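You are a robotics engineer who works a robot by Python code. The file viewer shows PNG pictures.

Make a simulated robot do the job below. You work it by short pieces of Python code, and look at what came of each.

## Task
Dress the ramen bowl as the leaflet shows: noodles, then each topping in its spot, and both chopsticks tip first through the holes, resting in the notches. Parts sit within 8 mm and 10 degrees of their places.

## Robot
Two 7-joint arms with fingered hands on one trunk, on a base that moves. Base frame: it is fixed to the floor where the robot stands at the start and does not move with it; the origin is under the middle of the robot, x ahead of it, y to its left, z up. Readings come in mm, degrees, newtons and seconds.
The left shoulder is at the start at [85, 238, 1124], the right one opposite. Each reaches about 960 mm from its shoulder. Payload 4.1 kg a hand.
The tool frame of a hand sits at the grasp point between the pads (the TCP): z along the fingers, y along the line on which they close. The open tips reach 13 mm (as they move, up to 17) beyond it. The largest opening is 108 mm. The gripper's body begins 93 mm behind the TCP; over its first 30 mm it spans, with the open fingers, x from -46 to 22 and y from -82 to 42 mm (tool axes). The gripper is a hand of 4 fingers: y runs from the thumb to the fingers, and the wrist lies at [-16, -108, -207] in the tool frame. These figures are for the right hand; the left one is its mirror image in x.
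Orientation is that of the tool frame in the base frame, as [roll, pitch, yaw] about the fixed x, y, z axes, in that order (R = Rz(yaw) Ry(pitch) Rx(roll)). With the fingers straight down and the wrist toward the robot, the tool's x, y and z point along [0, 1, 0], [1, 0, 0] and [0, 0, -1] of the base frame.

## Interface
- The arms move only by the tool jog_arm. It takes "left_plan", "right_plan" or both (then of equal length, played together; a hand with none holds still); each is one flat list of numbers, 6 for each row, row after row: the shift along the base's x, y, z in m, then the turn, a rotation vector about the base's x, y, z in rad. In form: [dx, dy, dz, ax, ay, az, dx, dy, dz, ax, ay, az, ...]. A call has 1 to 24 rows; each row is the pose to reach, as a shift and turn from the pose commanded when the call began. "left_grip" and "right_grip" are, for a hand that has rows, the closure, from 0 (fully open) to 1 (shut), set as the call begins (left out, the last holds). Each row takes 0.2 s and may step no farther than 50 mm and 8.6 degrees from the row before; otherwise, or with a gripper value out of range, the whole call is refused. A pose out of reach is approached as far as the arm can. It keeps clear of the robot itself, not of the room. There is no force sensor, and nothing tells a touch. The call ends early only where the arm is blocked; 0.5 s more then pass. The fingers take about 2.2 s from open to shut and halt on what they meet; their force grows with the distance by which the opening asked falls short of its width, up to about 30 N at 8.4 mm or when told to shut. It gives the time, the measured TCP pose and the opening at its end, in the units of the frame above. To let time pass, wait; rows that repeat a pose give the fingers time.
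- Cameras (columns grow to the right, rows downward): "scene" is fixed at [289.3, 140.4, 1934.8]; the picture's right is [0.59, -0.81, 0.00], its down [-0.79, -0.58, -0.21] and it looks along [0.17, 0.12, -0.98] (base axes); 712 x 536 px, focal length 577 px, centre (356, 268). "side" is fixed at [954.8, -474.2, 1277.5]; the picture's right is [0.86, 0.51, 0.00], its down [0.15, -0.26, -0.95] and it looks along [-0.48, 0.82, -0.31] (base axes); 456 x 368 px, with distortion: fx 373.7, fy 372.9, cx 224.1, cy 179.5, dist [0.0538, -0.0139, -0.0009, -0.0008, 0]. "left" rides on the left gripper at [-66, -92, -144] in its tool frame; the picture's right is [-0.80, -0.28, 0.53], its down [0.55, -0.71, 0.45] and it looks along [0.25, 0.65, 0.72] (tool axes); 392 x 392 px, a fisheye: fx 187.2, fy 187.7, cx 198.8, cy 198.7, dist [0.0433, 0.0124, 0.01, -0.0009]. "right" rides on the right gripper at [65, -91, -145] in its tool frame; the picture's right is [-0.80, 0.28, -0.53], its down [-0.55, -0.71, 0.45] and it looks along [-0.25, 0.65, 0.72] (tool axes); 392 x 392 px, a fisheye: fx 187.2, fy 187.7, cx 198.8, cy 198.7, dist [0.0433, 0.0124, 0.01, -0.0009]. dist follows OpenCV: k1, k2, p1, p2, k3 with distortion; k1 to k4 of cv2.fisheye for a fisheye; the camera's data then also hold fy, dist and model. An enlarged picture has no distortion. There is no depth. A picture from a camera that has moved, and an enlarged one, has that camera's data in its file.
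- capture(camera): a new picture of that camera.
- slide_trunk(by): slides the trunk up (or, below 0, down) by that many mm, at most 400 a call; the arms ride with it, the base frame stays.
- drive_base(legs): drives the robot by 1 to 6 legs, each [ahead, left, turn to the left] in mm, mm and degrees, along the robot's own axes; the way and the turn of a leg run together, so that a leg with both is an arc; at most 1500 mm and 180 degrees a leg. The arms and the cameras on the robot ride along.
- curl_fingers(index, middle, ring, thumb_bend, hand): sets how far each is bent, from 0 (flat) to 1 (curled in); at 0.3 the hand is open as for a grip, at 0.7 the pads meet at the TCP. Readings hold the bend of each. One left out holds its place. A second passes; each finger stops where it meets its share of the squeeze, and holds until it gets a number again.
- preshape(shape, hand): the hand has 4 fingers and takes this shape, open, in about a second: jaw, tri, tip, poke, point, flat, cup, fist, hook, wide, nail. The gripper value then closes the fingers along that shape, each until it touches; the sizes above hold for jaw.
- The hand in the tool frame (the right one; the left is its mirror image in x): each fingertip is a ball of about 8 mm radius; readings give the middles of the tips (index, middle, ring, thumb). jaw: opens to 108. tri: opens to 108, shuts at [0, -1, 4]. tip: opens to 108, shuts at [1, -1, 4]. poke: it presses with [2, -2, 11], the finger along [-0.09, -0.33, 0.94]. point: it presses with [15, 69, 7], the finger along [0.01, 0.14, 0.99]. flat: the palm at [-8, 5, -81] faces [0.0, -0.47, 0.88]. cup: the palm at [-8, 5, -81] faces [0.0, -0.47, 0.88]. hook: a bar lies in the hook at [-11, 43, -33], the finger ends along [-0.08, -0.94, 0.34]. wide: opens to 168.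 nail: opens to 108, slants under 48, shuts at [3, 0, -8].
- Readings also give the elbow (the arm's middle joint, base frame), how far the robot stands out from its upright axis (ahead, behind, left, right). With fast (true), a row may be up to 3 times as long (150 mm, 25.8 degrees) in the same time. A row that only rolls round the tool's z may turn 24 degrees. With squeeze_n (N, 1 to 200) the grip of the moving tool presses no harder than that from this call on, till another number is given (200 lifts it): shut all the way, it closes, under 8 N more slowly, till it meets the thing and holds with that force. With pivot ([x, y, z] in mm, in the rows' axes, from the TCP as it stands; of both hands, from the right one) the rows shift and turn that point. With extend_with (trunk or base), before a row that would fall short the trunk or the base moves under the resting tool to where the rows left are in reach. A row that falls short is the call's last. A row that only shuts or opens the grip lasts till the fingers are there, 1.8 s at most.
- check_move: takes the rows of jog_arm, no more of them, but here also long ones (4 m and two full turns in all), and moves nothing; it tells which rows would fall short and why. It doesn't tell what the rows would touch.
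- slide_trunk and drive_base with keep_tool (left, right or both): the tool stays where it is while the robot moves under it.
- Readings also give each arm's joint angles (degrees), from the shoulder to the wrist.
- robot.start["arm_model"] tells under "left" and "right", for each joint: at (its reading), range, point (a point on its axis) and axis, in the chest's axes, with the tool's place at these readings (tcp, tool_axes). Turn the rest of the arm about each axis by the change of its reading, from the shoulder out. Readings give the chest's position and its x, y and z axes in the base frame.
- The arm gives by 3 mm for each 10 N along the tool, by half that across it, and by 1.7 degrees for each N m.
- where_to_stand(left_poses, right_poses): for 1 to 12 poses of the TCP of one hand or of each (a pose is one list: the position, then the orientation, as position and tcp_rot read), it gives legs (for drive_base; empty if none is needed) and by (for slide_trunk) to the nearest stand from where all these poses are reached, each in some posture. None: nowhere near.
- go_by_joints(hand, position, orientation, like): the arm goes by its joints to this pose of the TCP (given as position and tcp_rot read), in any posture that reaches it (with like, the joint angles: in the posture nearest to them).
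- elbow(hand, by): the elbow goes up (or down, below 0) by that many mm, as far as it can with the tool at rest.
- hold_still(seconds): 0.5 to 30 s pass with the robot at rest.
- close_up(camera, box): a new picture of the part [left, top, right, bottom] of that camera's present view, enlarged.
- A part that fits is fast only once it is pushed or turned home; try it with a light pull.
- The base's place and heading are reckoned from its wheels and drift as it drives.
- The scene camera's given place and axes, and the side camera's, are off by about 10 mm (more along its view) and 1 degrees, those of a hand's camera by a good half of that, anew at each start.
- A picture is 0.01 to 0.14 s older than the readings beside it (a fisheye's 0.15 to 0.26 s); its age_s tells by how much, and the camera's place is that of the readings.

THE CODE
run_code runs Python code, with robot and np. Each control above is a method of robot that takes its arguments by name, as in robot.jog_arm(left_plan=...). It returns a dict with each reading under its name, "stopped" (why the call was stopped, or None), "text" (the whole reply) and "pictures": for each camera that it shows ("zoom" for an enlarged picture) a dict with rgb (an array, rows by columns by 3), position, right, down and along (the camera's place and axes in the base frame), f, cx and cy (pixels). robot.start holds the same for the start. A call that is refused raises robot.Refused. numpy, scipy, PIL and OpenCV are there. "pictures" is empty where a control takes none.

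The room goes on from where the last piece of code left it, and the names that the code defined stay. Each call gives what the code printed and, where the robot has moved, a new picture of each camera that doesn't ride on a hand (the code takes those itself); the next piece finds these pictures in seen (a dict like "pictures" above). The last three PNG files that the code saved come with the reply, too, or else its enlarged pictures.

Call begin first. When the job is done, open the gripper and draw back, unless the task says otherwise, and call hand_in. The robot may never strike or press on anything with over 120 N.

Request:
begin()

```text
The code runs in /workdir/runs/start0.
clock: 0.0
left_position: [503.6, 405.8, 1167.5]
left_tcp_rot: [-179.9, 0.1, 90.1]
left_width: 107.8
left_shape: jaw
left_bend: [0.3, 0.3, 0.3, 0.3]
left_fingertips: [[-9.2, 60.7, 4.1], [10.4, 61.6, 3.5], [27.7, 62.1, 0.2], [6.5, -60.8, 2.0]]
left_joint angles: [42.5, 91.5, 0.5, 127.7, 91.1, -94.8, 49.3]
left_elbow: [178.1, 605.6, 1182.1]
right_position: [630.1, -3.9, 1110.2]
right_tcp_rot: [-179.9, 0.0, 89.9]
right_width: 107.7
right_shape: jaw
right_bend: [0.3, 0.3, 0.3, 0.3]
right_fingertips: [[9.5, 61.1, 3.9], [-9.8, 61.5, 4.0], [-27.5, 62.4, 0.8], [-6.9, -61.3, 1.0]]
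right_joint angles: [95.3, 39.8, -54.0, 89.9, -113.8, 97.8, -115.4]
right_elbow: [451.7, -335.0, 1228.0]
trunk travel left (down, up): [-625.0, 315.0]
robot x, y, heading: [-3.5, -2.6, 0.1]
stands out: [713.0, 289.0, 681.0, 409.0]
chest position: [3.9, 2.9, 1117.8]
chest axes: [[1.0, 0.0, -0.0038], [0.0, 1.0, -0.0016], [0.0038, 0.0016, 1.0]]
at 0 s; pictures: scene, side
```

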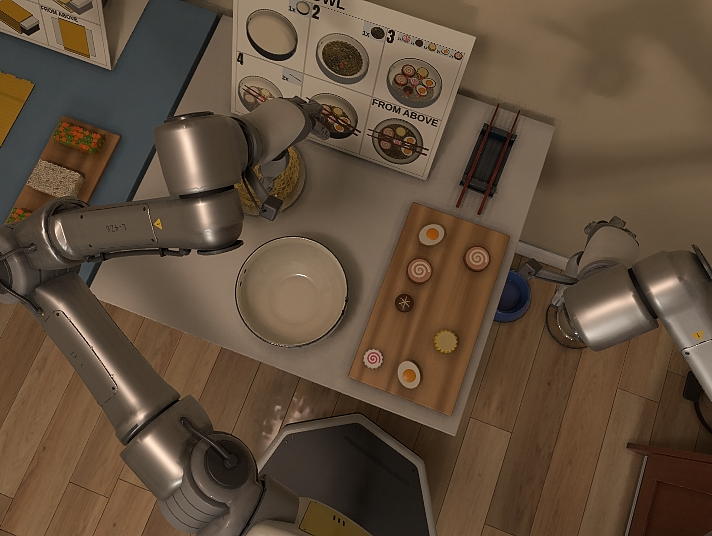

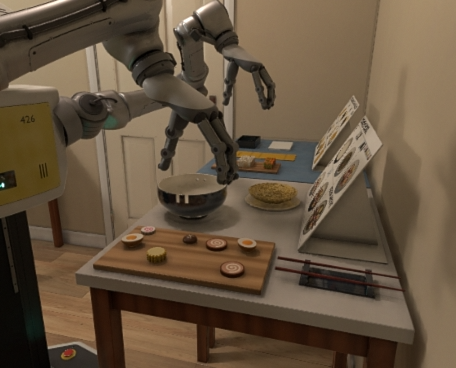

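```python
from PIL import Image
import cv2, json
print(robot.start.keys())
for k,v in robot.start['pictures'].items():
    print(k,{a:b for a,b in v.items() if a!='rgb'})
print(robot.start['arm_model'])
def save(p,name):
    Image.fromarray(np.asarray(p['rgb']).astype(np.uint8)).save(name)
r=robot.close_up(camera='scene',box=[225,0,485,195]); z=r['pictures']['zoom']; print(z['rgb'].shape,{a:b for a,b in z.items() if a!='rgb'}); save(z,'a.png')
r=robot.close_up(camera='scene',box=[340,190,530,420]); save(r['pictures']['zoom'],'b.png')
r=robot.close_up(camera='scene',box=[225,225,365,355]); save(r['pictures']['zoom'],'c.png')
```

```text
dict_keys(['stopped', 'text', 'clock', 'left_position', 'left_tcp_rot', 'left_width', 'left_shape', 'left_bend', 'left_fingertips', 'left_joint angles', 'left_elbow', 'right_position', 'right_tcp_rot', 'right_width', 'right_shape', 'right_bend', 'right_fingertips', 'right_joint angles', 'right_elbow', 'trunk travel left (down, up)', 'robot x, y, heading', 'stands out', 'chest position', 'chest axes', 'pictures', 'arm_model'])
scene {'position': array([ 289.3,  140.4, 1934.8]), 'right': array([ 0.5901, -0.8074,  0.    ]), 'down': array([-0.7902, -0.5775, -0.2054]), 'along': array([ 0.1658,  0.1212, -0.9787]), 'f': 577.3, 'cx': 356.0, 'cy': 268.0, 'age_s': 0.122}
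right {'position': array([ 540.4,   60.5, 1254.8]), 'right': array([ 0.2829, -0.797 ,  0.5335]), 'down': array([-0.7059, -0.5496, -0.4468]), 'along': array([ 0.6493, -0.2502, -0.7182]), 'f': 187.2, 'cx': 198.8, 'cy': 198.7, 'fy': 187.7, 'dist': array([ 0.0433,  0.0124,  0.01  , -0.0009]), 'model': 'fisheye', 'age_s': 0.226}
left {'position': array([ 411.4,  340.9, 1312. ]), 'right': array([-0.284 , -0.798 , -0.5316]), 'down': array([-0.7064,  0.5491, -0.4467]), 'along': array([ 0.6483,  0.2486, -0.7196]), 'f': 187.2, 'cx': 198.8, 'cy': 198.7, 'fy': 187.7, 'dist': array([ 0.0433,  0.0124,  0.01  , -0.0009]), 'model': 'fisheye', 'age_s': 0.225}
side {'position': array([ 954.8, -474.2, 1277.5]), 'right': array([0.863 , 0.5051, 0.    ]), 'down': array([ 0.1545, -0.264 , -0.9521]), 'along': array([-0.4809,  0.8217, -0.3059]), 'f': 373.7, 'cx': 224.1, 'cy': 179.5, 'fy': 372.9, 'dist': array([ 0.0538, -0.0139, -0.0009, -0.0008,  0.    ]), 'model': 'radial', 'age_s': 0.126}
{'left': {'at': [42.47, 91.53, 0.53, 127.72, 91.13, -94.77, 49.33], 'range': [[-66.0, 170.0], [-23.0, 147.0], [-147.0, 147.0], [2.0, 144.0], [-164.0, 164.0], [-115.0, 115.0], [-172.0, 172.0]], 'point': [[65.7, 163.9, 0.8], [80.4, 235.8, 6.4], [101.3, 348.2, 17.5], [173.0, 604.2, 64.1], [240.8, 544.8, 127.5], [384.6, 417.2, 260.6], [418.0, 417.3, 216.9]], 'axis': [[0.0011, -0.9549, -0.297], [0.7352, -0.2005, 0.6475], [-0.1819, -0.9786, -0.0966], [0.6597, -0.0486, -0.7499], [-0.4655, 0.757, -0.4586], [-0.6029, -0.6506, -0.4618], [-0.6069, -0.0017, 0.7947]], 'slides': [False, False, False, False, False, False, False], 'tcp': [494.2, 401.5, 54.3], 'tool_axes': [[0.0001, 1.0, 0.0022], [1.0, -0.0001, 0.0064], [0.0064, 0.0022, -1.0]]}, 'right': {'at': [95.35, 39.79, -54.01, 89.89, -113.75, 97.85, -115.43], 'range':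 [[-66.0, 170.0], [-23.0, 147.0], [-147.0, 147.0], [2.0, 144.0], [-164.0, 164.0], [-115.0, 115.0], [-172.0, 172.0]], 'point': [[65.7, -167.4, 0.3], [87.3, -234.0, 23.0], [192.8, -273.3, 45.8], [447.0, -336.8, 110.7], [502.9, -253.2, 155.9], [513.3, -24.4, 203.0], [546.7, -24.3, 159.3]], 'axis': [[-0.0011, -0.9558, 0.294], [0.0968, -0.2927, -0.9513], [0.9184, -0.342, 0.1987], [-0.3037, -0.2879, 0.9082], [0.2551, 0.8939, 0.3687], [-0.7179, 0.4305, -0.5471], [0.6068, 0.0018, -0.7948]], 'slides': [False, False, False, False, False, False, False], 'tcp': [622.9, -7.8, -3.3], 'tool_axes': [[-0.0002, 1.0, 0.0022], [1.0, 0.0002, 0.0063], [0.0063, 0.0022, -1.0]]}}
(536, 712, 3) {'position': array([ 289.3,  140.4, 1934.8]), 'right': array([ 0.5901, -0.8074,  0.    ]), 'down': array([-0.7902, -0.5775, -0.2054]), 'along': array([ 0.1658,  0.1212, -0.9787]), 'f': 1581.0, 'cx': 358.7, 'cy': 733.9, 'age_s': 0.122}
at 0 s; pictures: a.png, b.png, c.png
```

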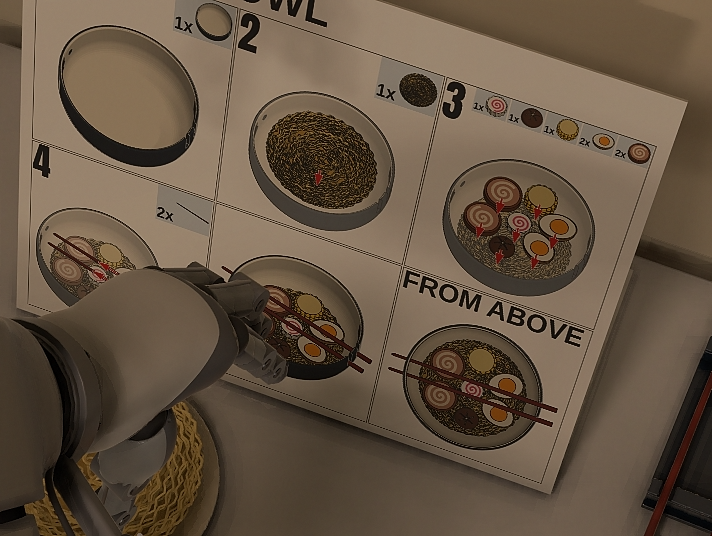

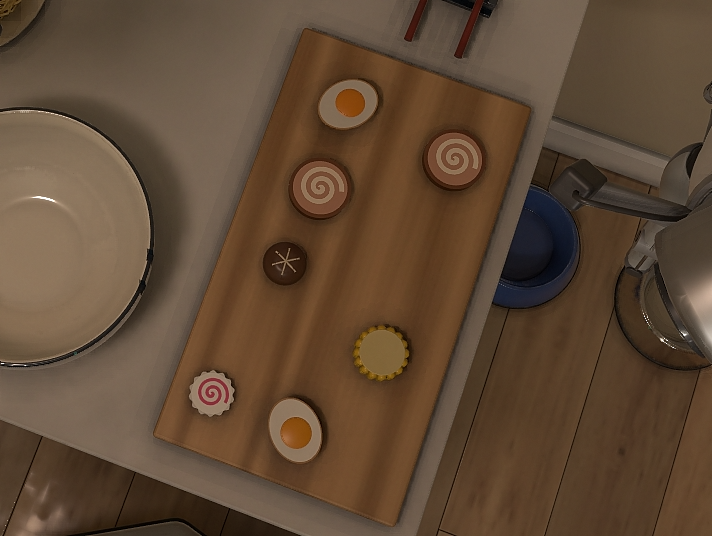

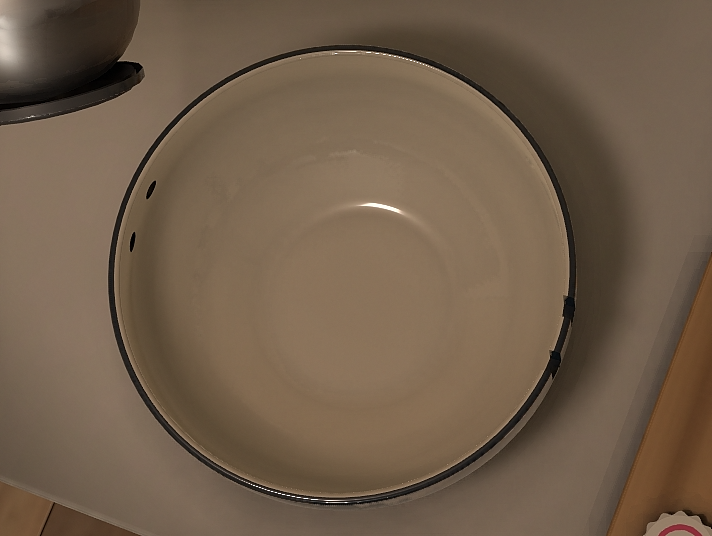

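```python
r=robot.close_up(camera='scene',box=[355,105,445,175]); save(r['pictures']['zoom'],'a.png')
r=robot.close_up(camera='scene',box=[375,20,475,115]); save(r['pictures']['zoom'],'b.png')
r=robot.close_up(camera='scene',box=[430,95,560,220]); save(r['pictures']['zoom'],'c.png')
```

```text
at 0 s; pictures: a.png, b.png, c.png
```

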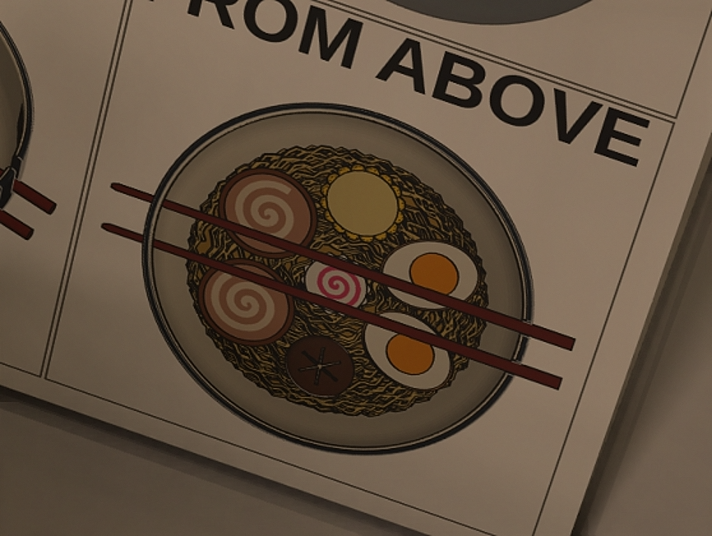

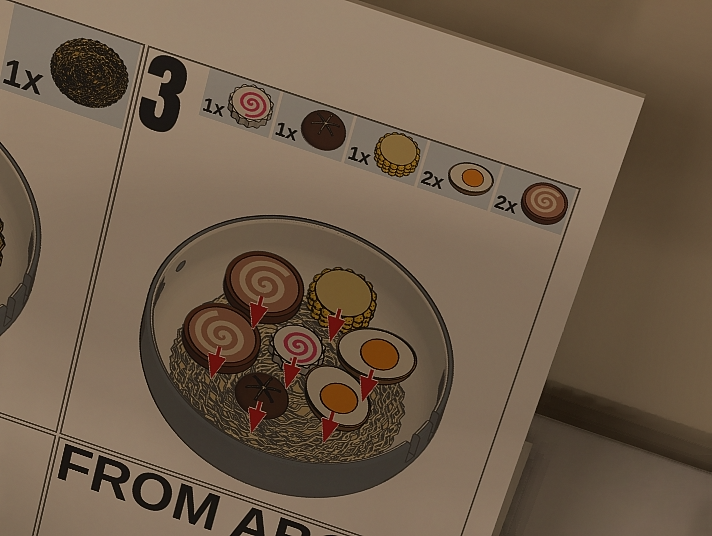

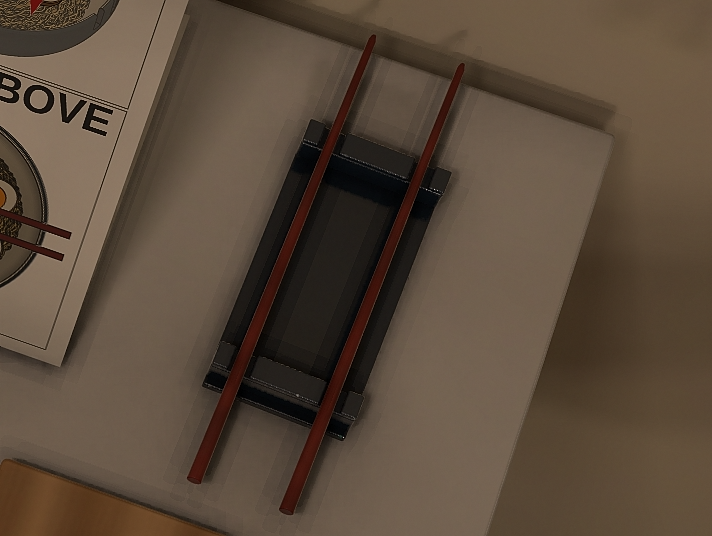

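```python
r=robot.close_up(camera='side',box=[80,160,310,310]); save(r['pictures']['zoom'],'a.png')
r=robot.close_up(camera='side',box=[265,225,415,325]); save(r['pictures']['zoom'],'b.png')
l=robot.capture(camera='left')['pictures']['left'];rr=robot.capture(camera='right')['pictures']['right']
Image.fromarray(np.hstack([l['rgb'],rr['rgb']]).astype(np.uint8)).resize((1568,784),Image.LANCZOS).save('c.png')
```

```text
at 0 s; pictures: a.png, b.png, c.png
```

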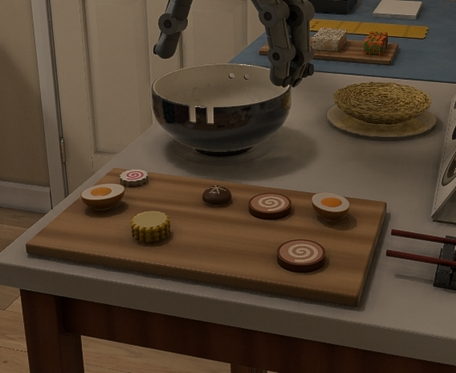

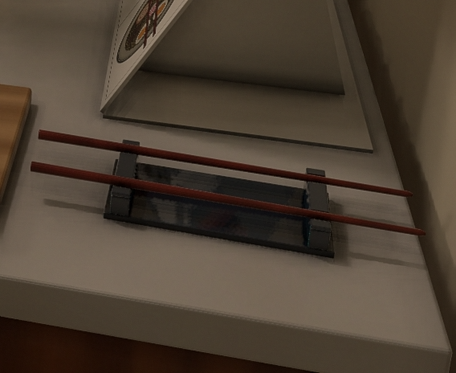

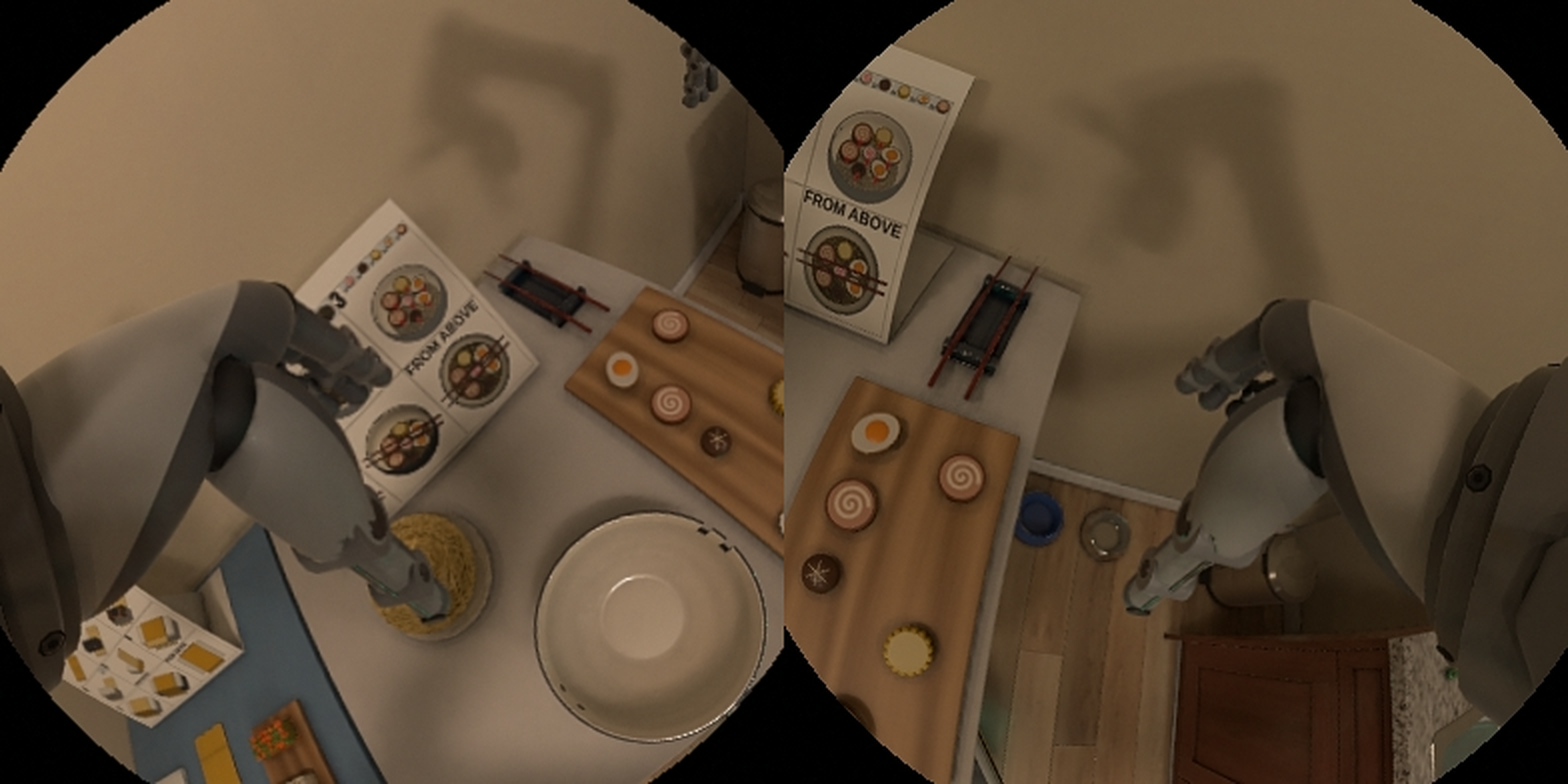

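```python
from scipy.spatial.transform import Rotation as Rot
from scipy.optimize import least_squares
np.set_printoptions(precision=2,suppress=True,linewidth=160)
def camR(p):
    M=np.array([p['right'],p['down'],p['along']],float)
    u,s,vt=np.linalg.svd(M); return u@vt
def ray(p,uv):
    uv=np.atleast_2d(np.array(uv,float))
    fx=p['f'];fy=p.get('fy',fx)
    K=np.array([[fx,0,p['cx']],[0,fy,p['cy']],[0,0,1]])
    m=p.get('model')
    if m=='fisheye':
        xd=(uv[:,0]-p['cx'])/fx; yd=(uv[:,1]-p['cy'])/fy
        rd=np.hypot(xd,yd); th=rd.copy(); k=p['dist']
        for i in range(20):
            f=th*(1+k[0]*th**2+k[1]*th**4+k[2]*th**6+k[3]*th**8)-rd
            df=1+3*k[0]*th**2+5*k[1]*th**4+7*k[2]*th**6+9*k[3]*th**8
            th-=f/df
        s=np.sin(th)/np.maximum(rd,1e-9)
        d=np.c_[xd*s,yd*s,np.cos(th)]
    elif m=='radial':
        n=cv2.undistortPoints(uv.reshape(-1,1,2),K,np.array(p['dist'])).reshape(-1,2)
        d=np.c_[n,np.ones(len(n))]
    else:
        d=np.c_[(uv[:,0]-p['cx'])/fx,(uv[:,1]-p['cy'])/fy,np.ones(len(uv))]
    d=d@camR(p); d/=np.linalg.norm(d,axis=1)[:,None]
    return d
def proj(p,X):
    X=np.atleast_2d(np.array(X,float)); c=(X-p['position'])@camR(p).T
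    fx=p['f'];fy=p.get('fy',fx); m=p.get('model')
    if m=='fisheye':
        r=np.hypot(c[:,0],c[:,1]); th=np.arctan2(r,c[:,2]);k=p['dist']
        td=th*(1+k[0]*th**2+k[1]*th**4+k[2]*th**6+k[3]*th**8)
        x=c[:,0]/np.maximum(r,1e-9)*td;y=c[:,1]/np.maximum(r,1e-9)*td
    else:
        x=c[:,0]/c[:,2];y=c[:,1]/c[:,2]
        if m=='radial':
            k1,k2,p1,p2,k3=p['dist'];r2=x*x+y*y;f=1+k1*r2+k2*r2**2+k3*r2**3
            x,y=x*f+2*p1*x*y+p2*(r2+2*x*x),y*f+p1*(r2+2*y*y)+2*p2*x*y
    return np.c_[x*fx+p['cx'],y*fy+p['cy']]
def onz(p,uv,z):
    d=ray(p,uv); t=(z-p['position'][2])/d[:,2]
    return np.squeeze(p['position']+d*t[:,None])
def tri(obs):
    A=np.zeros((3,3));b=np.zeros(3);L=[]
    for p,uv in obs:
        d=ray(p,uv)[0];M=np.eye(3)-np.outer(d,d);A+=M;b+=M@p['position'];L.append((M,p['position']))
    X=np.linalg.solve(A,b)
    return X,np.array([np.linalg.norm(M@(X-o)) for M,o in L])
S=robot.start['pictures']
pts={'egg1':[(432,234),(247,243),(622/2,369/2),((878-784)/2,431/2)],
'pork1':[(419,269),(216,242),(671/2,403/2),((852-784)/2,503/2)],
'pork2':[(477,258),(233,267),(671/2,324/2),((962-784)/2,477/2)],
'mush':[(404,302),(190,237),(716/2,441/2),((820-784)/2,573/2)],
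'corn':[(446,341),(156,251),None,((908-784)/2,651/2)],
'egg2':[(409,375),(132,237),None,None],'naruto':[(373,358),(148,228),None,None]}
for k,v in pts.items():
    obs=[(S[c],uv) for c,uv in zip(['scene','side','left','right'],v) if uv is not None]
    print(k,*tri(obs), tri(obs[:2])[0])
```

```text
egg1 [617.61 199.54 884.64] [13.92  2.65  8.13  4.69] [611.79 198.13 883.4 ]
pork1 [549.17 179.78 877.  ] [13.14  3.07  6.63  6.1 ] [542.57 179.47 876.65]
pork2 [631.66 105.97 877.21] [14.69  4.02  7.73  3.05] [626.59 104.41 875.38]
mush [482.87 167.97 876.54] [14.89  5.1   6.03  6.74] [475.98 167.6  877.57]
corn [465.5   66.4  884.07] [13.19  5.1   9.53] [460.55  65.19 885.46]
egg2 [371.67  85.46 887.76] [9.52 9.52] [371.67  85.46 887.76]
naruto [358.56 154.48 878.97] [9.14 9.14] [358.56 154.48 878.97]
at 0 s; pictures: none, as the robot has not moved
```

```python
ST={'r':robot.start}
def upd(r):
    if 'left_position' in r: ST['r']=r
    if r.get('stopped'): print('STOPPED:',r['stopped'])
    return r
def pose(h):
    r=ST['r']; return np.array(r[h+'_position'],float), Rot.from_euler('xyz',r[h+'_tcp_rot'],degrees=True)
def Rdown(yaw,tilt=0,roll=0):
    # yaw: direction of tool y (thumb->fingers) in base, deg; tilt: about tool x ; roll about tool y
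    return Rot.from_euler('z',yaw,degrees=True)*Rot.from_euler('xyz',[180,0,90],degrees=True)*Rot.from_euler('x',tilt,degrees=True)*Rot.from_euler('y',roll,degrees=True)
def rows_to(h,P,R=None,step=30,astep=6,minrows=1):
    p0,R0=pose(h); 
    if R is None: R=R0
    d=np.array(P,float)-p0; w=(R*R0.inv()).as_rotvec()
    n=int(max(minrows,np.ceil(np.linalg.norm(d)/step),np.ceil(np.degrees(np.linalg.norm(w))/astep)))
    return d,w,n
def check(h,P,R=None):
    d,w,n=rows_to(h,P,R); n=min(n,12)
    plan=[float(x) for i in range(1,n+1) for x in np.r_[d/1000*i/n,w*i/n]]
    r=robot.check_move(**{h+'_plan':plan}); return r['text']
def move(h,P,R=None,step=30,astep=6,grip=None,minrows=1,verbose=True,**kw):
    d,w,n=rows_to(h,P,R,step,astep,minrows)
    done=0
    while done<n:
        m=min(24,n-done)
        plan=[float(x) for i in range(1,m+1) for x in np.r_[d/1000*i/n,w*i/n]]
        a={h+'_plan':plan}
        if grip is not None and done==0: a[h+'_grip']=float(grip)
        r=upd(robot.jog_arm(**a,**kw)); done+=m
        if r.get('stopped'): break
    p,Rr=pose(h)
    if verbose: print(h,'at',p,'err',p-np.array(P),'rot err',np.degrees((Rr*R.inv()).as_rotvec()) if R is not None else '', 'w',r[h+'_width'],'J',r[h+'_joint angles'])
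    return r
print(check('left',[400,560,1200],Rdown(15)))
r=move('left',[400,560,1200],Rdown(15))
print(r['text'])
```

```text
every row is in reach
left fingertips at the last pose, as now bent (base frame): [[459.0, 565.0, 1197.0], [455.0, 584.0, 1197.0], [451.0, 601.0, 1201.0], [337.0, 549.0, 1198.0]]
left at [ 395.1  562.5 1199.3] err [-4.9  2.5 -0.7] rot err [-0.03  0.1   0.  ] w 107.8 J [-9.1, 91.1, 60.3, 119.3, 91.8, -106.5, 39.5]
clock: 2.6
left_position: [395.1, 562.5, 1199.3]
left_tcp_rot: [-179.9, 0.0, 105.0]
left_width: 107.8
left_shape: jaw
left_bend: [0.3, 0.3, 0.3, 0.3]
left_fingertips: [[-9.2, 60.7, 4.1], [10.4, 61.6, 3.5], [27.7, 62.1, 0.2], [6.5, -60.8, 2.0]]
left_joint angles: [-9.1, 91.1, 60.3, 119.3, 91.8, -106.5, 39.5]
left_elbow: [70.7, 623.0, 1148.0]
right_position: [629.7, -4.0, 1110.3]
right_tcp_rot: [-179.9, 0.0, 89.9]
right_width: 107.7
right_shape: jaw
right_bend: [0.3, 0.3, 0.3, 0.3]
right_fingertips: [[9.5, 61.1, 3.9], [-9.8, 61.5, 4.0], [-27.5, 62.4, 0.8], [-6.9, -61.3, 1.0]]
right_joint angles: [95.6, 39.8, -53.9, 89.5, -113.5, 98.0, -115.8]
right_elbow: [451.0, -331.9, 1225.2]
left joints allow a turn about the tool's z of: [120.0, -40.0]
trunk travel left (down, up): [-625.0, 315.0]
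robot x, y, heading: [-3.5, -2.6, 0.1]
stands out: [713.0, 289.0, 695.0, 408.0]
chest position: [4.0, 1.2, 1115.1]
chest axes: [[1.0, 0.0, -0.0032], [0.0, 1.0, -0.0018], [0.0032, 0.0018, 1.0]]
at 3 s; pictures: scene, side
```

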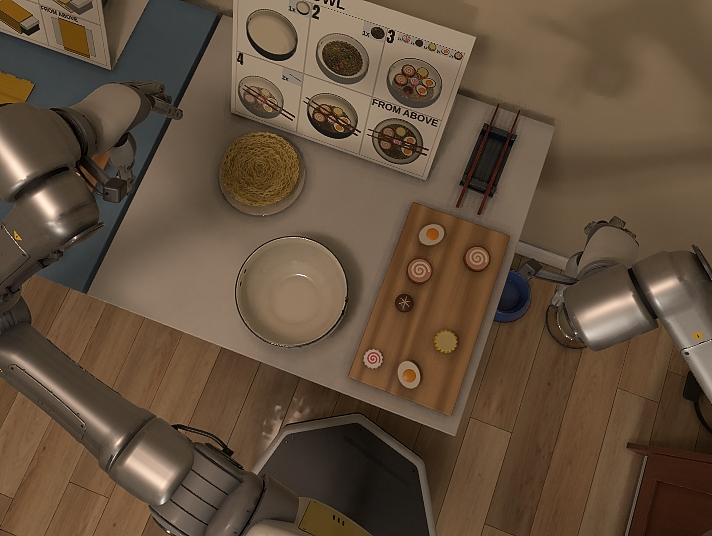

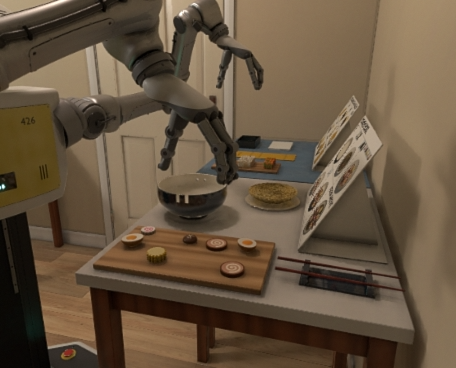

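```python
def zoom(cam,box,name=None):
    z=robot.close_up(camera=cam,box=[int(b) for b in box])['pictures']['zoom']
    if name: save(z,name)
    return z
Z={}
Z['s_leaf45']=zoom('scene',[228,55,372,160],'a.png')
Z['s_nood']=zoom('scene',[200,120,330,225],'b.png')
Z['d_bowl']=zoom('side',[150,160,310,230],'c.png')
```

```text
at 3 s; pictures: a.png, b.png, c.png
```

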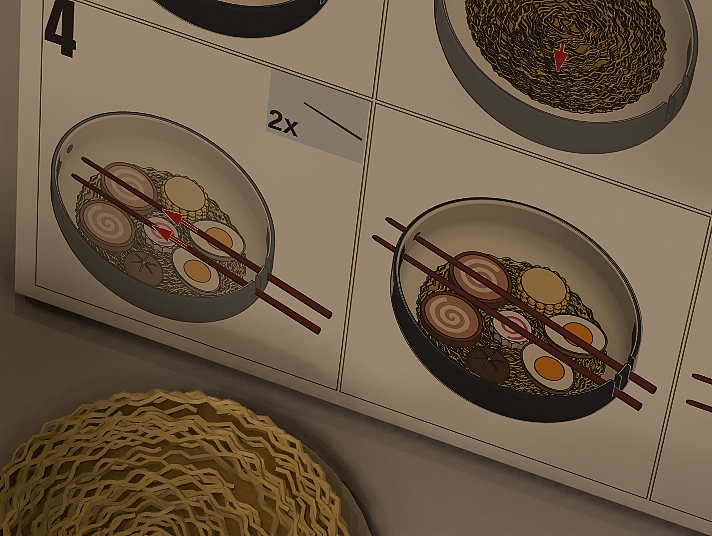

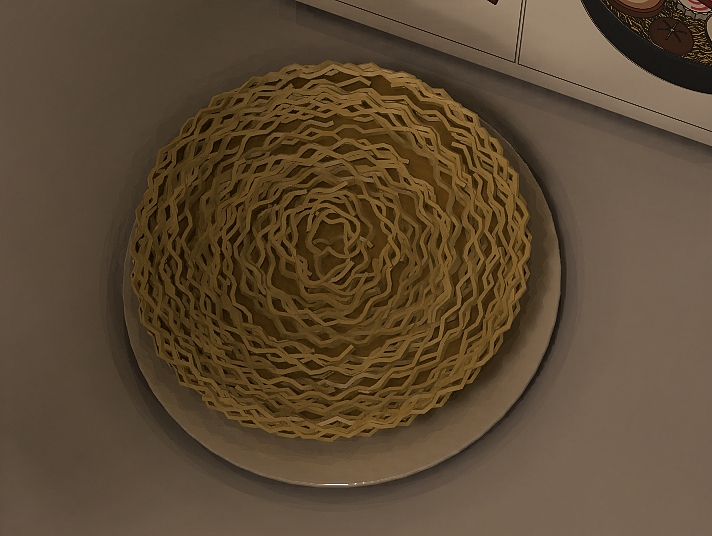

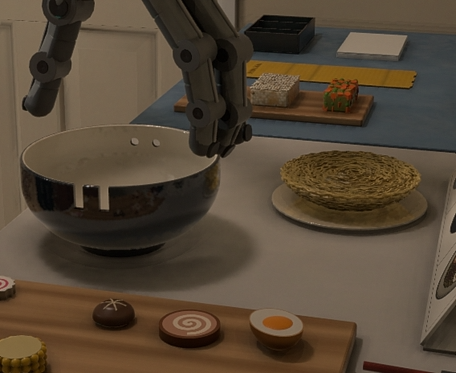

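```python
sc=S['scene'];sd=S['side']
print('leaf BR',tri([(sc,(428,180)),(sd,(298,250))]))
print('leaf TR',tri([(sc,(476,36)),(sd,(382,145))]))
print('table FR',tri([(sc,(455,436)),(sd,(77,271))]))
print('table BR',tri([(sc,(554,124)),(sd,(414,329))]))
print('bowl',tri([(sc,(292,291)),(sd,(192,184))]))
print('nood',tri([(sc,(260,166)),(sd,(273,190))]))
print('leaf BL',onz(sc,(231,112),858))
z=zoom('right',[0,20,130,200],'a.png');print({a:b for a,b in z.items() if a!='rgb'},z['rgb'].shape)
z=zoom('left',[200,200,392,392],'b.png');print({a:b for a,b in z.items() if a!='rgb'},z['rgb'].shape)
l=robot.capture(camera='left')['pictures']['left'];print({a:b for a,b in l.items() if a!='rgb'});save(l,'c.png')
```

```text
leaf BR (array([706.44, 268.14, 858.61]), array([8.84, 8.84]))
leaf TR (array([ 851.56,  312.36, 1111.78]), array([4.85, 4.85]))
table FR (array([335.18, -42.63, 856.9 ]), array([11.83, 11.83]))
table BR (array([957.  , 128.67, 849.89]), array([5.85, 5.85]))
bowl (array([365.89, 335.27, 942.11]), array([9.33, 9.33]))
nood (array([526.66, 542.08, 889.02]), array([8.26, 8.26]))
leaf BL [582.72 667.68 858.  ]
{'position': array([ 540.1,   60.6, 1254.9]), 'right': array([ 0.28, -0.8 ,  0.53]), 'down': array([-0.71, -0.55, -0.45]), 'along': array([ 0.65, -0.25, -0.72]), 'f': 182.0, 'cx': 390.0, 'cy': 390.0, 'age_s': 0.233} (392, 392, 3)
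{'position': array([ 324.2,  474.7, 1343. ]), 'right': array([-0.07, -0.84, -0.53]), 'down': array([-0.82,  0.35, -0.45]), 'along': array([ 0.56,  0.41, -0.72]), 'f': 183.3, 'cx': -1.4, 'cy': -1.4, 'age_s': 0.198} (392, 392, 3)
{'position': array([ 324.2,  474.7, 1343. ]), 'right': array([-0.07, -0.84, -0.53]), 'down': array([-0.82,  0.35, -0.45]), 'along': array([ 0.56,  0.41, -0.72]), 'f': 187.2, 'cx': 198.8, 'cy': 198.7, 'fy': 187.7, 'dist': array([ 0.04,  0.01,  0.01, -0.  ]), 'model': 'fisheye', 'age_s': 0.198}
at 3 s; pictures: a.png, b.png, c.png
```

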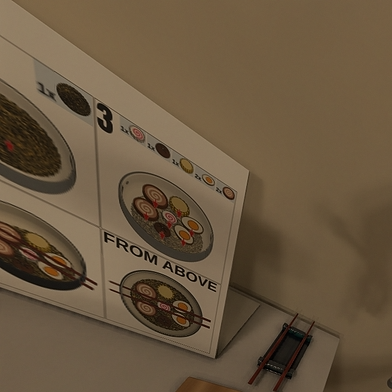

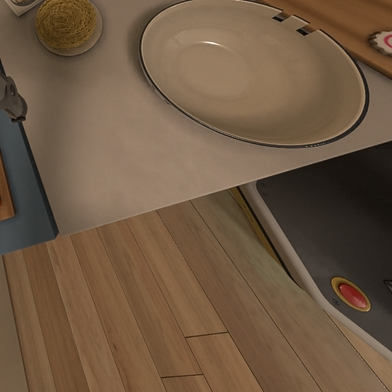

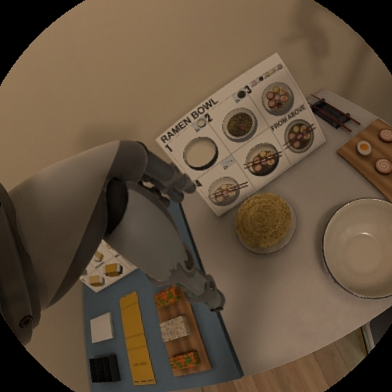

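```python
def raw(cam): return robot.capture(camera=cam)['pictures'][cam]
def look(cam,X,rad,name=None,p=None):
    if p is None: p=raw(cam) if cam in('left','right') else S[cam]
    X=np.array(X,float); d=X-p['position']; d/=np.linalg.norm(d)
    a=np.cross(d,[0.3,0.2,1]);a/=np.linalg.norm(a);b=np.cross(d,a)
    uv=proj(p,[X+rad*(np.cos(t)*a+np.sin(t)*b) for t in np.linspace(0,6.28,16)])
    H,W=p['rgb'].shape[:2]
    lo=uv.min(0);hi=uv.max(0)
    box=[max(0,lo[0]),max(0,lo[1]),min(W,hi[0]+1),min(H,hi[1]+1)]
    if box[2]-box[0]<4 or box[3]-box[1]<4: return None
    z=zoom(cam,box,name); z['cam']=cam
    if cam in('left','right'): z['tcp']=pose(cam)
    return z
def rect(p,X0,e1,e2,half,res):
    hx,hy=(half,half) if np.isscalar(half) else half
    a=np.arange(-hx,hx+1e-6,res);b=np.arange(-hy,hy+1e-6,res);A,B=np.meshgrid(a,b)
    P=np.array(X0)+A.reshape(-1,1)*np.array(e1)-B.reshape(-1,1)*np.array(e2)
    uv=proj(p,P).astype(np.float32).reshape(A.shape+(2,))
    return cv2.remap(np.asarray(p['rgb']).astype(np.uint8),uv[...,0],uv[...,1],cv2.INTER_CUBIC)
BL=np.array([582.7,667.7,858.]);BR=np.array([706.4,268.1,858.]);TR=np.array([851.6,312.4,1111.8])
le1=(BR-BL)/np.linalg.norm(BR-BL); le2=TR-BR; le2-=le1*(le2@le1); le2/=np.linalg.norm(le2); ln=np.cross(le1,le2)
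def onplane(p,uv,X0,n):
    d=ray(p,uv); t=((np.array(X0)-p['position'])@n)/(d@n); return np.squeeze(p['position']+d*t[:,None])
U=np.array([0.28,-0.96,0]);V=np.array([0.96,0.28,0])
F={}
zs={'egg1':884,'egg2':884,'pork1':877,'pork2':877,'mush':879,'corn':884,'naruto':877}
rs={'egg1':15,'egg2':15,'pork1':17,'pork2':17,'mush':11,'corn':17,'naruto':14}
for k,v in pts.items(): F[k]=dict(X=onz(sc,v[0],zs[k]),e1=U,e2=V,r=rs[k])
for k,uv in {'n2':(315,13),'n3':(391,35),'n4':(241,59),'from':(385,107),'above':(425,119),'top':(397,141),'fin':(333,115),'p3':(414,81),'p4':(262,97),'ic':(445,50)}.items():
    F[k]=dict(X=onplane(sc,uv,BR,ln),e1=le1,e2=le2,r=18)
ims=[]
for k,f in F.items():
    z=look('scene',f['X'],55); f['zs']=z
    f['ref']=rect(z,f['X'],f['e1'],f['e2'],f['r'],0.25)
    ims.append(cv2.resize(rect(z,f['X'],f['e1'],f['e2'],30,0.25),(240,240)))
ims.append(ims[0]*0)
Image.fromarray(np.vstack([np.hstack(ims[i*6:i*6+6]) for i in range(3)])).save('a.png')
for P,R in [([450,50,1050],Rdown(15)),([500,150,1030],Rdown(45)),([480,100,1080],Rdown(80)),([380,200,1080],Rdown(0))]:
    print(check('right',P,R)[:200])
```

```text
every row is in reach
right fingertips at the last pose, as now bent (base frame): [[507.0, 73.0, 1046.0], [513.0, 55.0, 1046.0], [518.0, 38.0, 1050.0], [393.0, 26.0, 1048.0]]
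every row is in reach
right fingertips at the last pose, as now bent (base frame): [[537.0, 198.0, 1026.0], [551.0, 185.0, 1026.0], [564.0, 173.0, 1030.0], [462.0, 100.0, 1028.0]]
right hand would fall short: row 12 (row 12: joint 7 at its end (1 is at the shoulder); short by 17.0 mm and 7.0 degrees; another posture of the arm reaches the last pose; with extend_with the robot l
every row is in reach
right fingertips at the last pose, as now bent (base frame): [[441.0, 208.0, 1076.0], [442.0, 189.0, 1076.0], [442.0, 171.0, 1080.0], [319.0, 191.0, 1078.0]]
at 3 s; pictures: scene, side, a.png
```

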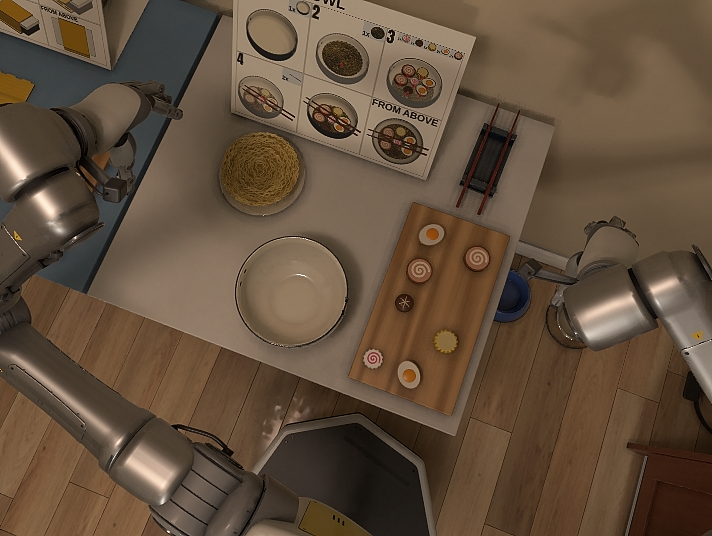

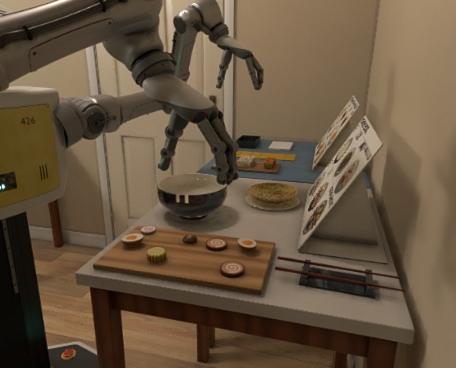

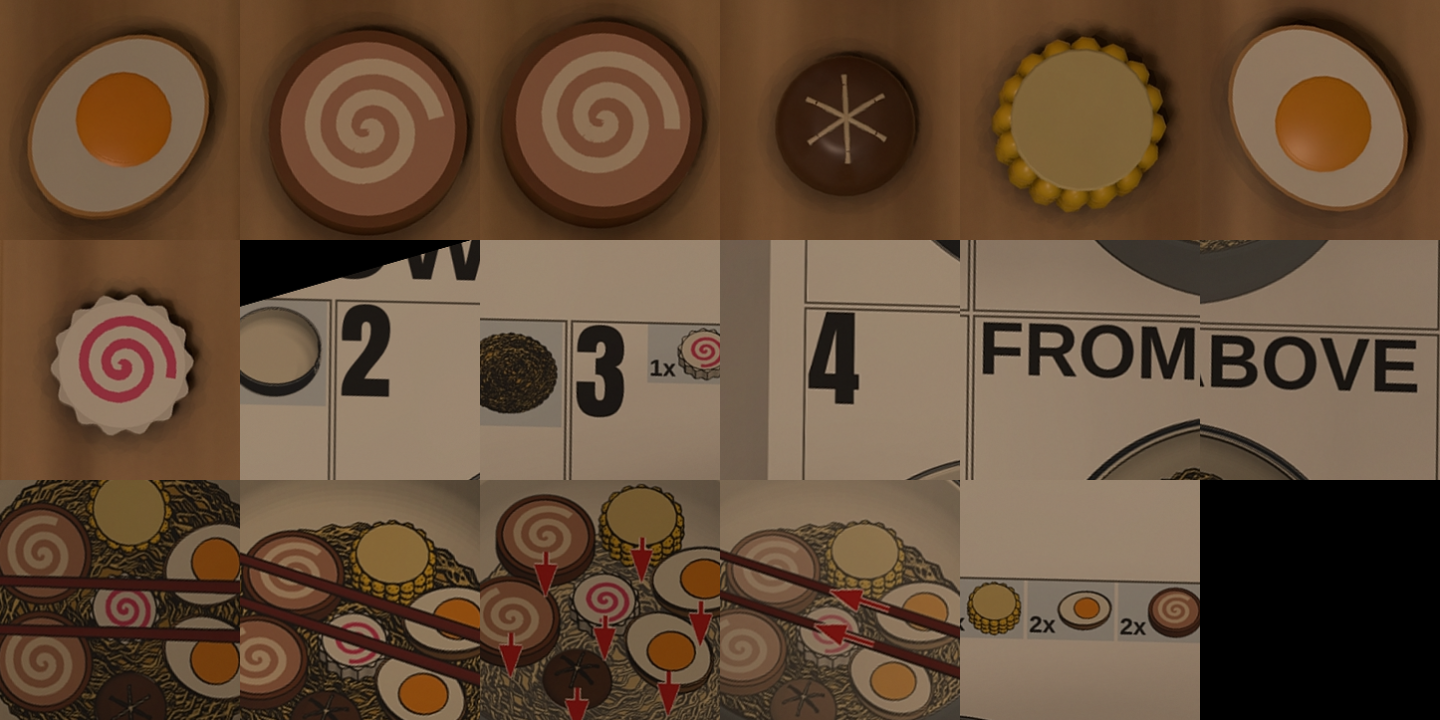

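```python
VIEWS=[]
def hp(im):
    g=im.astype(np.float32).mean(2) ; g=np.log(g+10); return cv2.GaussianBlur(g,(0,0),1.5)-cv2.GaussianBlur(g,(0,0),14)
def match(z,f,search=22):
    big=rect(z,f['X'],f['e1'],f['e2'],f['r']+search,0.25)
    ref=hp(rect(f['zs'],f.get('Xs',f['X']),f['e1'],f['e2'],f['r']+10,0.25))[40:-40,40:-40]
    c=cv2.matchTemplate(hp(big),ref,cv2.TM_CCOEFF_NORMED)
    iy,ix=np.unravel_index(np.argmax(c),c.shape); s=c[iy,ix]
    dx=dy=0
    if 0<ix<c.shape[1]-1 and 0<iy<c.shape[0]-1:
        dx=0.5*(c[iy,ix-1]-c[iy,ix+1])/(c[iy,ix-1]-2*s+c[iy,ix+1]); dy=0.5*(c[iy-1,ix]-c[iy+1,ix])/(c[iy-1,ix]-2*s+c[iy+1,ix])
    a=(ix+dx)*0.25-search; b=-((iy+dy)*0.25-search)
    return proj(z,f['X']+a*f['e1']+b*f['e2'])[0],s,(a,b)
def collect(cam,keys=None):
    p=raw(cam); out={}
    for k,f in F.items():
        if keys and k not in keys: continue
        c=(f['X']-p['position'])@camR(p).T
        if c[2]<=0 or max(abs(c[0]/c[2]),abs(c[1]/c[2]))>1.7: continue
        z=look(cam,f['X'],50,p=p)
        if z is None: continue
        uv,s,ab=match(z,f)
        out[k]=(z,uv,s)
    VIEWS.append(dict(cam=cam,tcp=pose(cam) if cam in('left','right') else None,raw=p,obs=out))
    print(cam,{k:round(float(v[2]),2) for k,v in out.items()})
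collect('right');collect('left')
for P,R in [([450,50,1050],Rdown(15)),([500,150,1030],Rdown(45)),([380,120,1080],Rdown(0))]:
    move('right',P,R); robot.hold_still(seconds=0.5); collect('right')
Image.fromarray(np.hstack([v['raw']['rgb'] for v in VIEWS[-3:]]).astype(np.uint8)).save('a.png')
```

```text
right {'egg1': 0.94, 'pork1': 0.9, 'pork2': 0.91, 'mush': 0.77, 'corn': 0.66, 'n3': 0.9, 'from': 0.79, 'above': 0.83, 'top': 0.78, 'p3': 0.81, 'ic': 0.79}
left {'egg1': 0.43, 'pork1': 0.2, 'pork2': 0.2, 'n2': 0.91, 'n3': 0.98, 'n4': 0.9, 'from': 0.24, 'above': 0.22, 'top': 0.22, 'fin': 0.24, 'p3': 0.63, 'p4': 0.49, 'ic': 0.94}
right at [ 449.2   47.  1049.6] err [-0.8 -3.  -0.4] rot err [-0.24  0.14 -0.  ] w 107.7 J [96.0, 35.8, -56.2, 118.8, -108.5, 99.6, -95.8]
right {'egg1': 0.95, 'pork1': 0.89, 'pork2': 0.92, 'mush': 0.88, 'corn': 0.79, 'egg2': 0.94, 'naruto': 0.91, 'n2': 0.89, 'n3': 0.94, 'n4': 0.91, 'from': 0.89, 'above': 0.91, 'top': 0.86, 'fin': 0.82, 'p3': 0.89, 'p4': 0.86, 'ic': 0.87}
right at [ 501.3  152.4 1031.2] err [1.3 2.4 1.2] rot err [ 0.14 -0.14  0.2 ] w 107.7 J [92.2, 27.6, -58.0, 100.1, -109.2, 78.1, -133.4]
right {'egg1': 0.94, 'pork1': 0.87, 'pork2': 0.2, 'mush': 0.94, 'corn': 0.82, 'egg2': 0.91, 'naruto': 0.88, 'n2': 0.89, 'n3': 0.95, 'n4': 0.92, 'from': 0.89, 'above': 0.8, 'top': 0.87, 'fin': 0.82, 'p3': 0.89, 'p4': 0.86, 'ic': 0.88}
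right at [ 380.5  120.2 1080.4] err [0.5 0.2 0.4] rot err [ 0.4 -0.2  0.1] w 107.7 J [117.2, 24.0, -66.7, 111.6, -96.0, 100.6, -68.1]
right {'egg1': 0.95, 'pork1': 0.91, 'pork2': 0.91, 'mush': 0.87, 'corn': 0.78, 'egg2': 0.88, 'naruto': 0.9, 'n2': 0.88, 'n3': 0.95, 'n4': 0.92, 'from': 0.91, 'above': 0.92, 'top': 0.89, 'fin': 0.84, 'p3': 0.91, 'p4': 0.88, 'ic': 0.89}
at 10 s; pictures: scene, side, a.png
```

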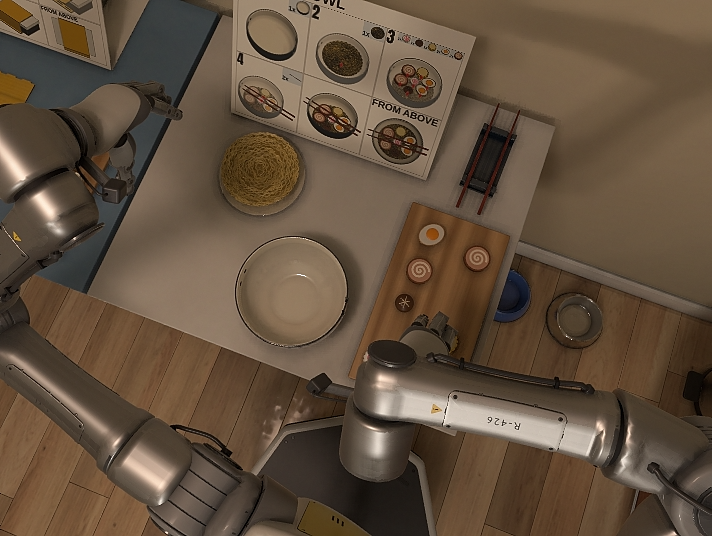

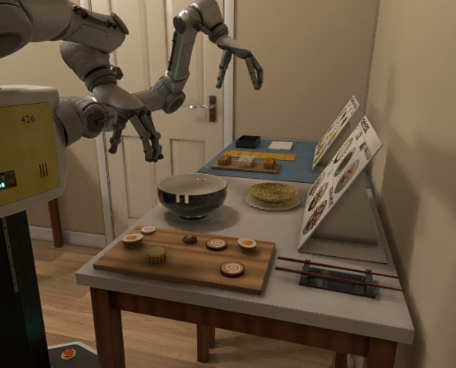

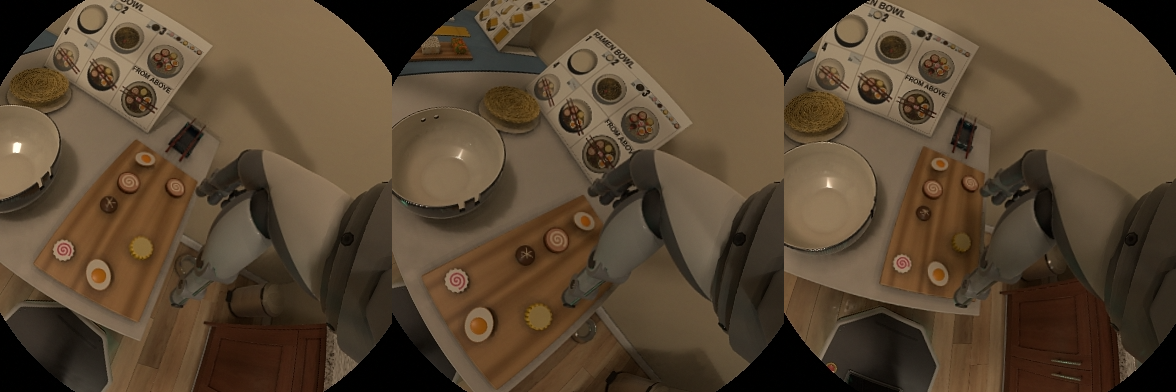

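```python
for P,R in [([450,100,1030],Rdown(30,tilt=20)),([500,60,1000],Rdown(55,tilt=0,roll=15)),([480,50,1100],Rdown(40,tilt=-15,roll=-15)),([560,20,1020],Rdown(50,tilt=25))]:
    t=check('right',P,R)
    if not t.startswith('every'): print('skip',t[:200]); continue
    move('right',P,R); upd(robot.hold_still(seconds=0.5)); collect('right')
move('right',[480,-200,1100],Rdown(15))
print(Rdown(0,tilt=20).as_matrix())
for P,R in [([420,420,1080],Rdown(0)),([480,300,1080],Rdown(-30)),([520,250,1050],Rdown(-60,tilt=10)),([400,250,1060],Rdown(10,roll=15)),([450,330,1120],Rdown(-15,tilt=20,roll=-10))]:
    t=check('left',P,R)
    if not t.startswith('every'): print('skip',t[:200]); continue
    move('left',P,R); upd(robot.hold_still(seconds=0.5)); collect('left')
Image.fromarray(np.hstack([v['raw']['rgb'] for v in VIEWS[-4:]]).astype(np.uint8)).save('a.png')
```

```text
right at [ 448.1   99.2 1030.6] err [-1.9 -0.8  0.6] rot err [-0.24  0.21 -0.1 ] w 107.7 J [100.3, 29.8, -66.6, 98.1, -90.3, 88.0, -119.8]
right {'egg1': 0.95, 'pork1': 0.9, 'pork2': 0.19, 'mush': 0.96, 'corn': 0.85, 'egg2': 0.94, 'naruto': 0.91, 'n3': 0.88, 'from': 0.91, 'above': 0.92, 'top': 0.88, 'fin': 0.83, 'p3': 0.9, 'p4': 0.87, 'ic': 0.89}
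right at [501.8  57.5 997.6] err [ 1.8 -2.5 -2.4] rot err [-0.17 -0.25  0.1 ] w 107.7 J [78.0, 43.6, -56.9, 104.0, -90.8, 63.2, -154.9]
right {'egg1': 0.3, 'pork1': 0.88, 'pork2': 0.17, 'mush': 0.74, 'corn': 0.85, 'egg2': 0.91, 'naruto': 0.86, 'n2': 0.88, 'n3': 0.94, 'n4': 0.91, 'from': 0.88, 'above': 0.9, 'top': 0.87, 'fin': 0.83, 'p3': 0.89, 'p4': 0.86, 'ic': 0.86}
right at [ 478.6   52.5 1102.6] err [-1.4  2.5  2.6] rot err [0.   0.13 0.14] w 107.7 J [103.1, 42.8, -58.9, 123.6, -116.2, 86.2, -117.7]
right {'egg1': 0.94, 'pork1': 0.89, 'pork2': 0.92, 'mush': 0.83, 'corn': 0.75, 'egg2': 0.92, 'naruto': 0.89, 'n2': 0.88, 'n3': 0.94, 'n4': 0.93, 'from': 0.88, 'above': 0.9, 'top': 0.86, 'fin': 0.82, 'p3': 0.88, 'p4': 0.86, 'ic': 0.86}
right at [ 560.3   21.1 1017.9] err [ 0.3  1.1 -2.1] rot err [0.04 0.36 0.3 ] w 107.7 J [92.9, 35.5, -65.5, 82.0, -86.4, 88.3, -164.3]
right {'egg1': 0.93, 'pork1': 0.89, 'pork2': 0.71, 'mush': 0.78, 'corn': 0.82, 'egg2': 0.88, 'naruto': 0.85, 'n3': 0.78, 'from': 0.87, 'above': 0.9, 'top': 0.85, 'fin': 0.8, 'p3': 0.88, 'p4': 0.43, 'ic': 0.87}
right at [ 478.9 -200.4 1098.3] err [-1.1 -0.4 -1.7] rot err [-0.02 -0.32 -0.2 ] w 107.7 J [86.0, 82.9, -51.6, 124.7, -91.2, 79.6, -129.1]
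[[ 0.    0.94 -0.34]
 [ 1.   -0.    0.  ]
 [ 0.   -0.34 -0.94]]
left at [ 420.5  417.  1081. ] err [ 0.5 -3.   1. ] rot err [-0.  -0.1 -0.1] w 107.8 J [-9.6, 88.5, 43.3, 143.2, 88.1, -87.4, 50.0]
left {'egg1': 0.44, 'pork1': 0.47, 'pork2': 0.21, 'mush': 0.5, 'corn': 0.65, 'naruto': 0.82, 'n2': 0.2, 'n3': 0.99, 'n4': 0.17, 'from': 0.95, 'above': 0.61, 'top': 0.28, 'fin': 0.26, 'p3': 0.97, 'p4': 0.16, 'ic': 0.97}
left at [ 481.6  298.6 1079.4] err [ 1.6 -1.4 -0.6] rot err [-0.01 -0.22 -0.1 ] w 107.8 J [-9.0, 121.5, 25.4, 136.6, 104.6, -43.0, 29.1]
left {'egg1': 0.73, 'pork1': 0.93, 'pork2': 0.73, 'mush': 0.87, 'corn': 0.74, 'egg2': 0.91, 'naruto': 0.91, 'n2': 0.19, 'n3': 0.17, 'n4': 0.97, 'from': 0.14, 'above': 0.18, 'top': 0.19, 'fin': 0.93, 'p3': 0.18, 'p4': 0.92, 'ic': 0.18}
left at [ 518.9  250.2 1049.4] err [-1.1  0.2 -0.6] rot err [-0.02 -0.36  0.2 ] w 107.8 J [-40.0, 138.3, 51.6, 118.1, 132.9, -45.7, -16.5]
left {'egg1': 0.92, 'pork1': 0.93, 'pork2': 0.37, 'mush': 0.9, 'corn': 0.75, 'egg2': 0.92, 'naruto': 0.93, 'n3': 0.93, 'from': 0.96, 'above': 0.97, 'top': 0.94, 'fin': 0.9, 'p3': 0.93, 'ic': 0.19}
skip left hand would fall short: row 7, 8, 9, 10, 11, 12 (row 7: joint 4 at its end (1 is at the shoulder); short by 4.0 mm and 2.0 degrees; another posture of the arm reaches the last pose; with extend_wi
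left at [ 449.5  330.6 1118.8] err [-0.5  0.6 -1.2] rot err [-0.59  0.14 -0.05] w 107.8 J [-14.4, 125.3, 36.6, 121.3, 129.0, -67.4, 31.6]
left {'egg1': 0.51, 'pork1': 0.58, 'pork2': 0.2, 'mush': 0.9, 'corn': 0.71, 'egg2': 0.9, 'naruto': 0.93, 'n2': 0.15, 'n3': 0.99, 'n4': 0.12, 'from': 0.17, 'above': 0.2, 'top': 0.23, 'fin': 0.17, 'p3': 0.5, 'p4': 0.42, 'ic': 0.69}
at 32 s; pictures: scene, side, a.png
```

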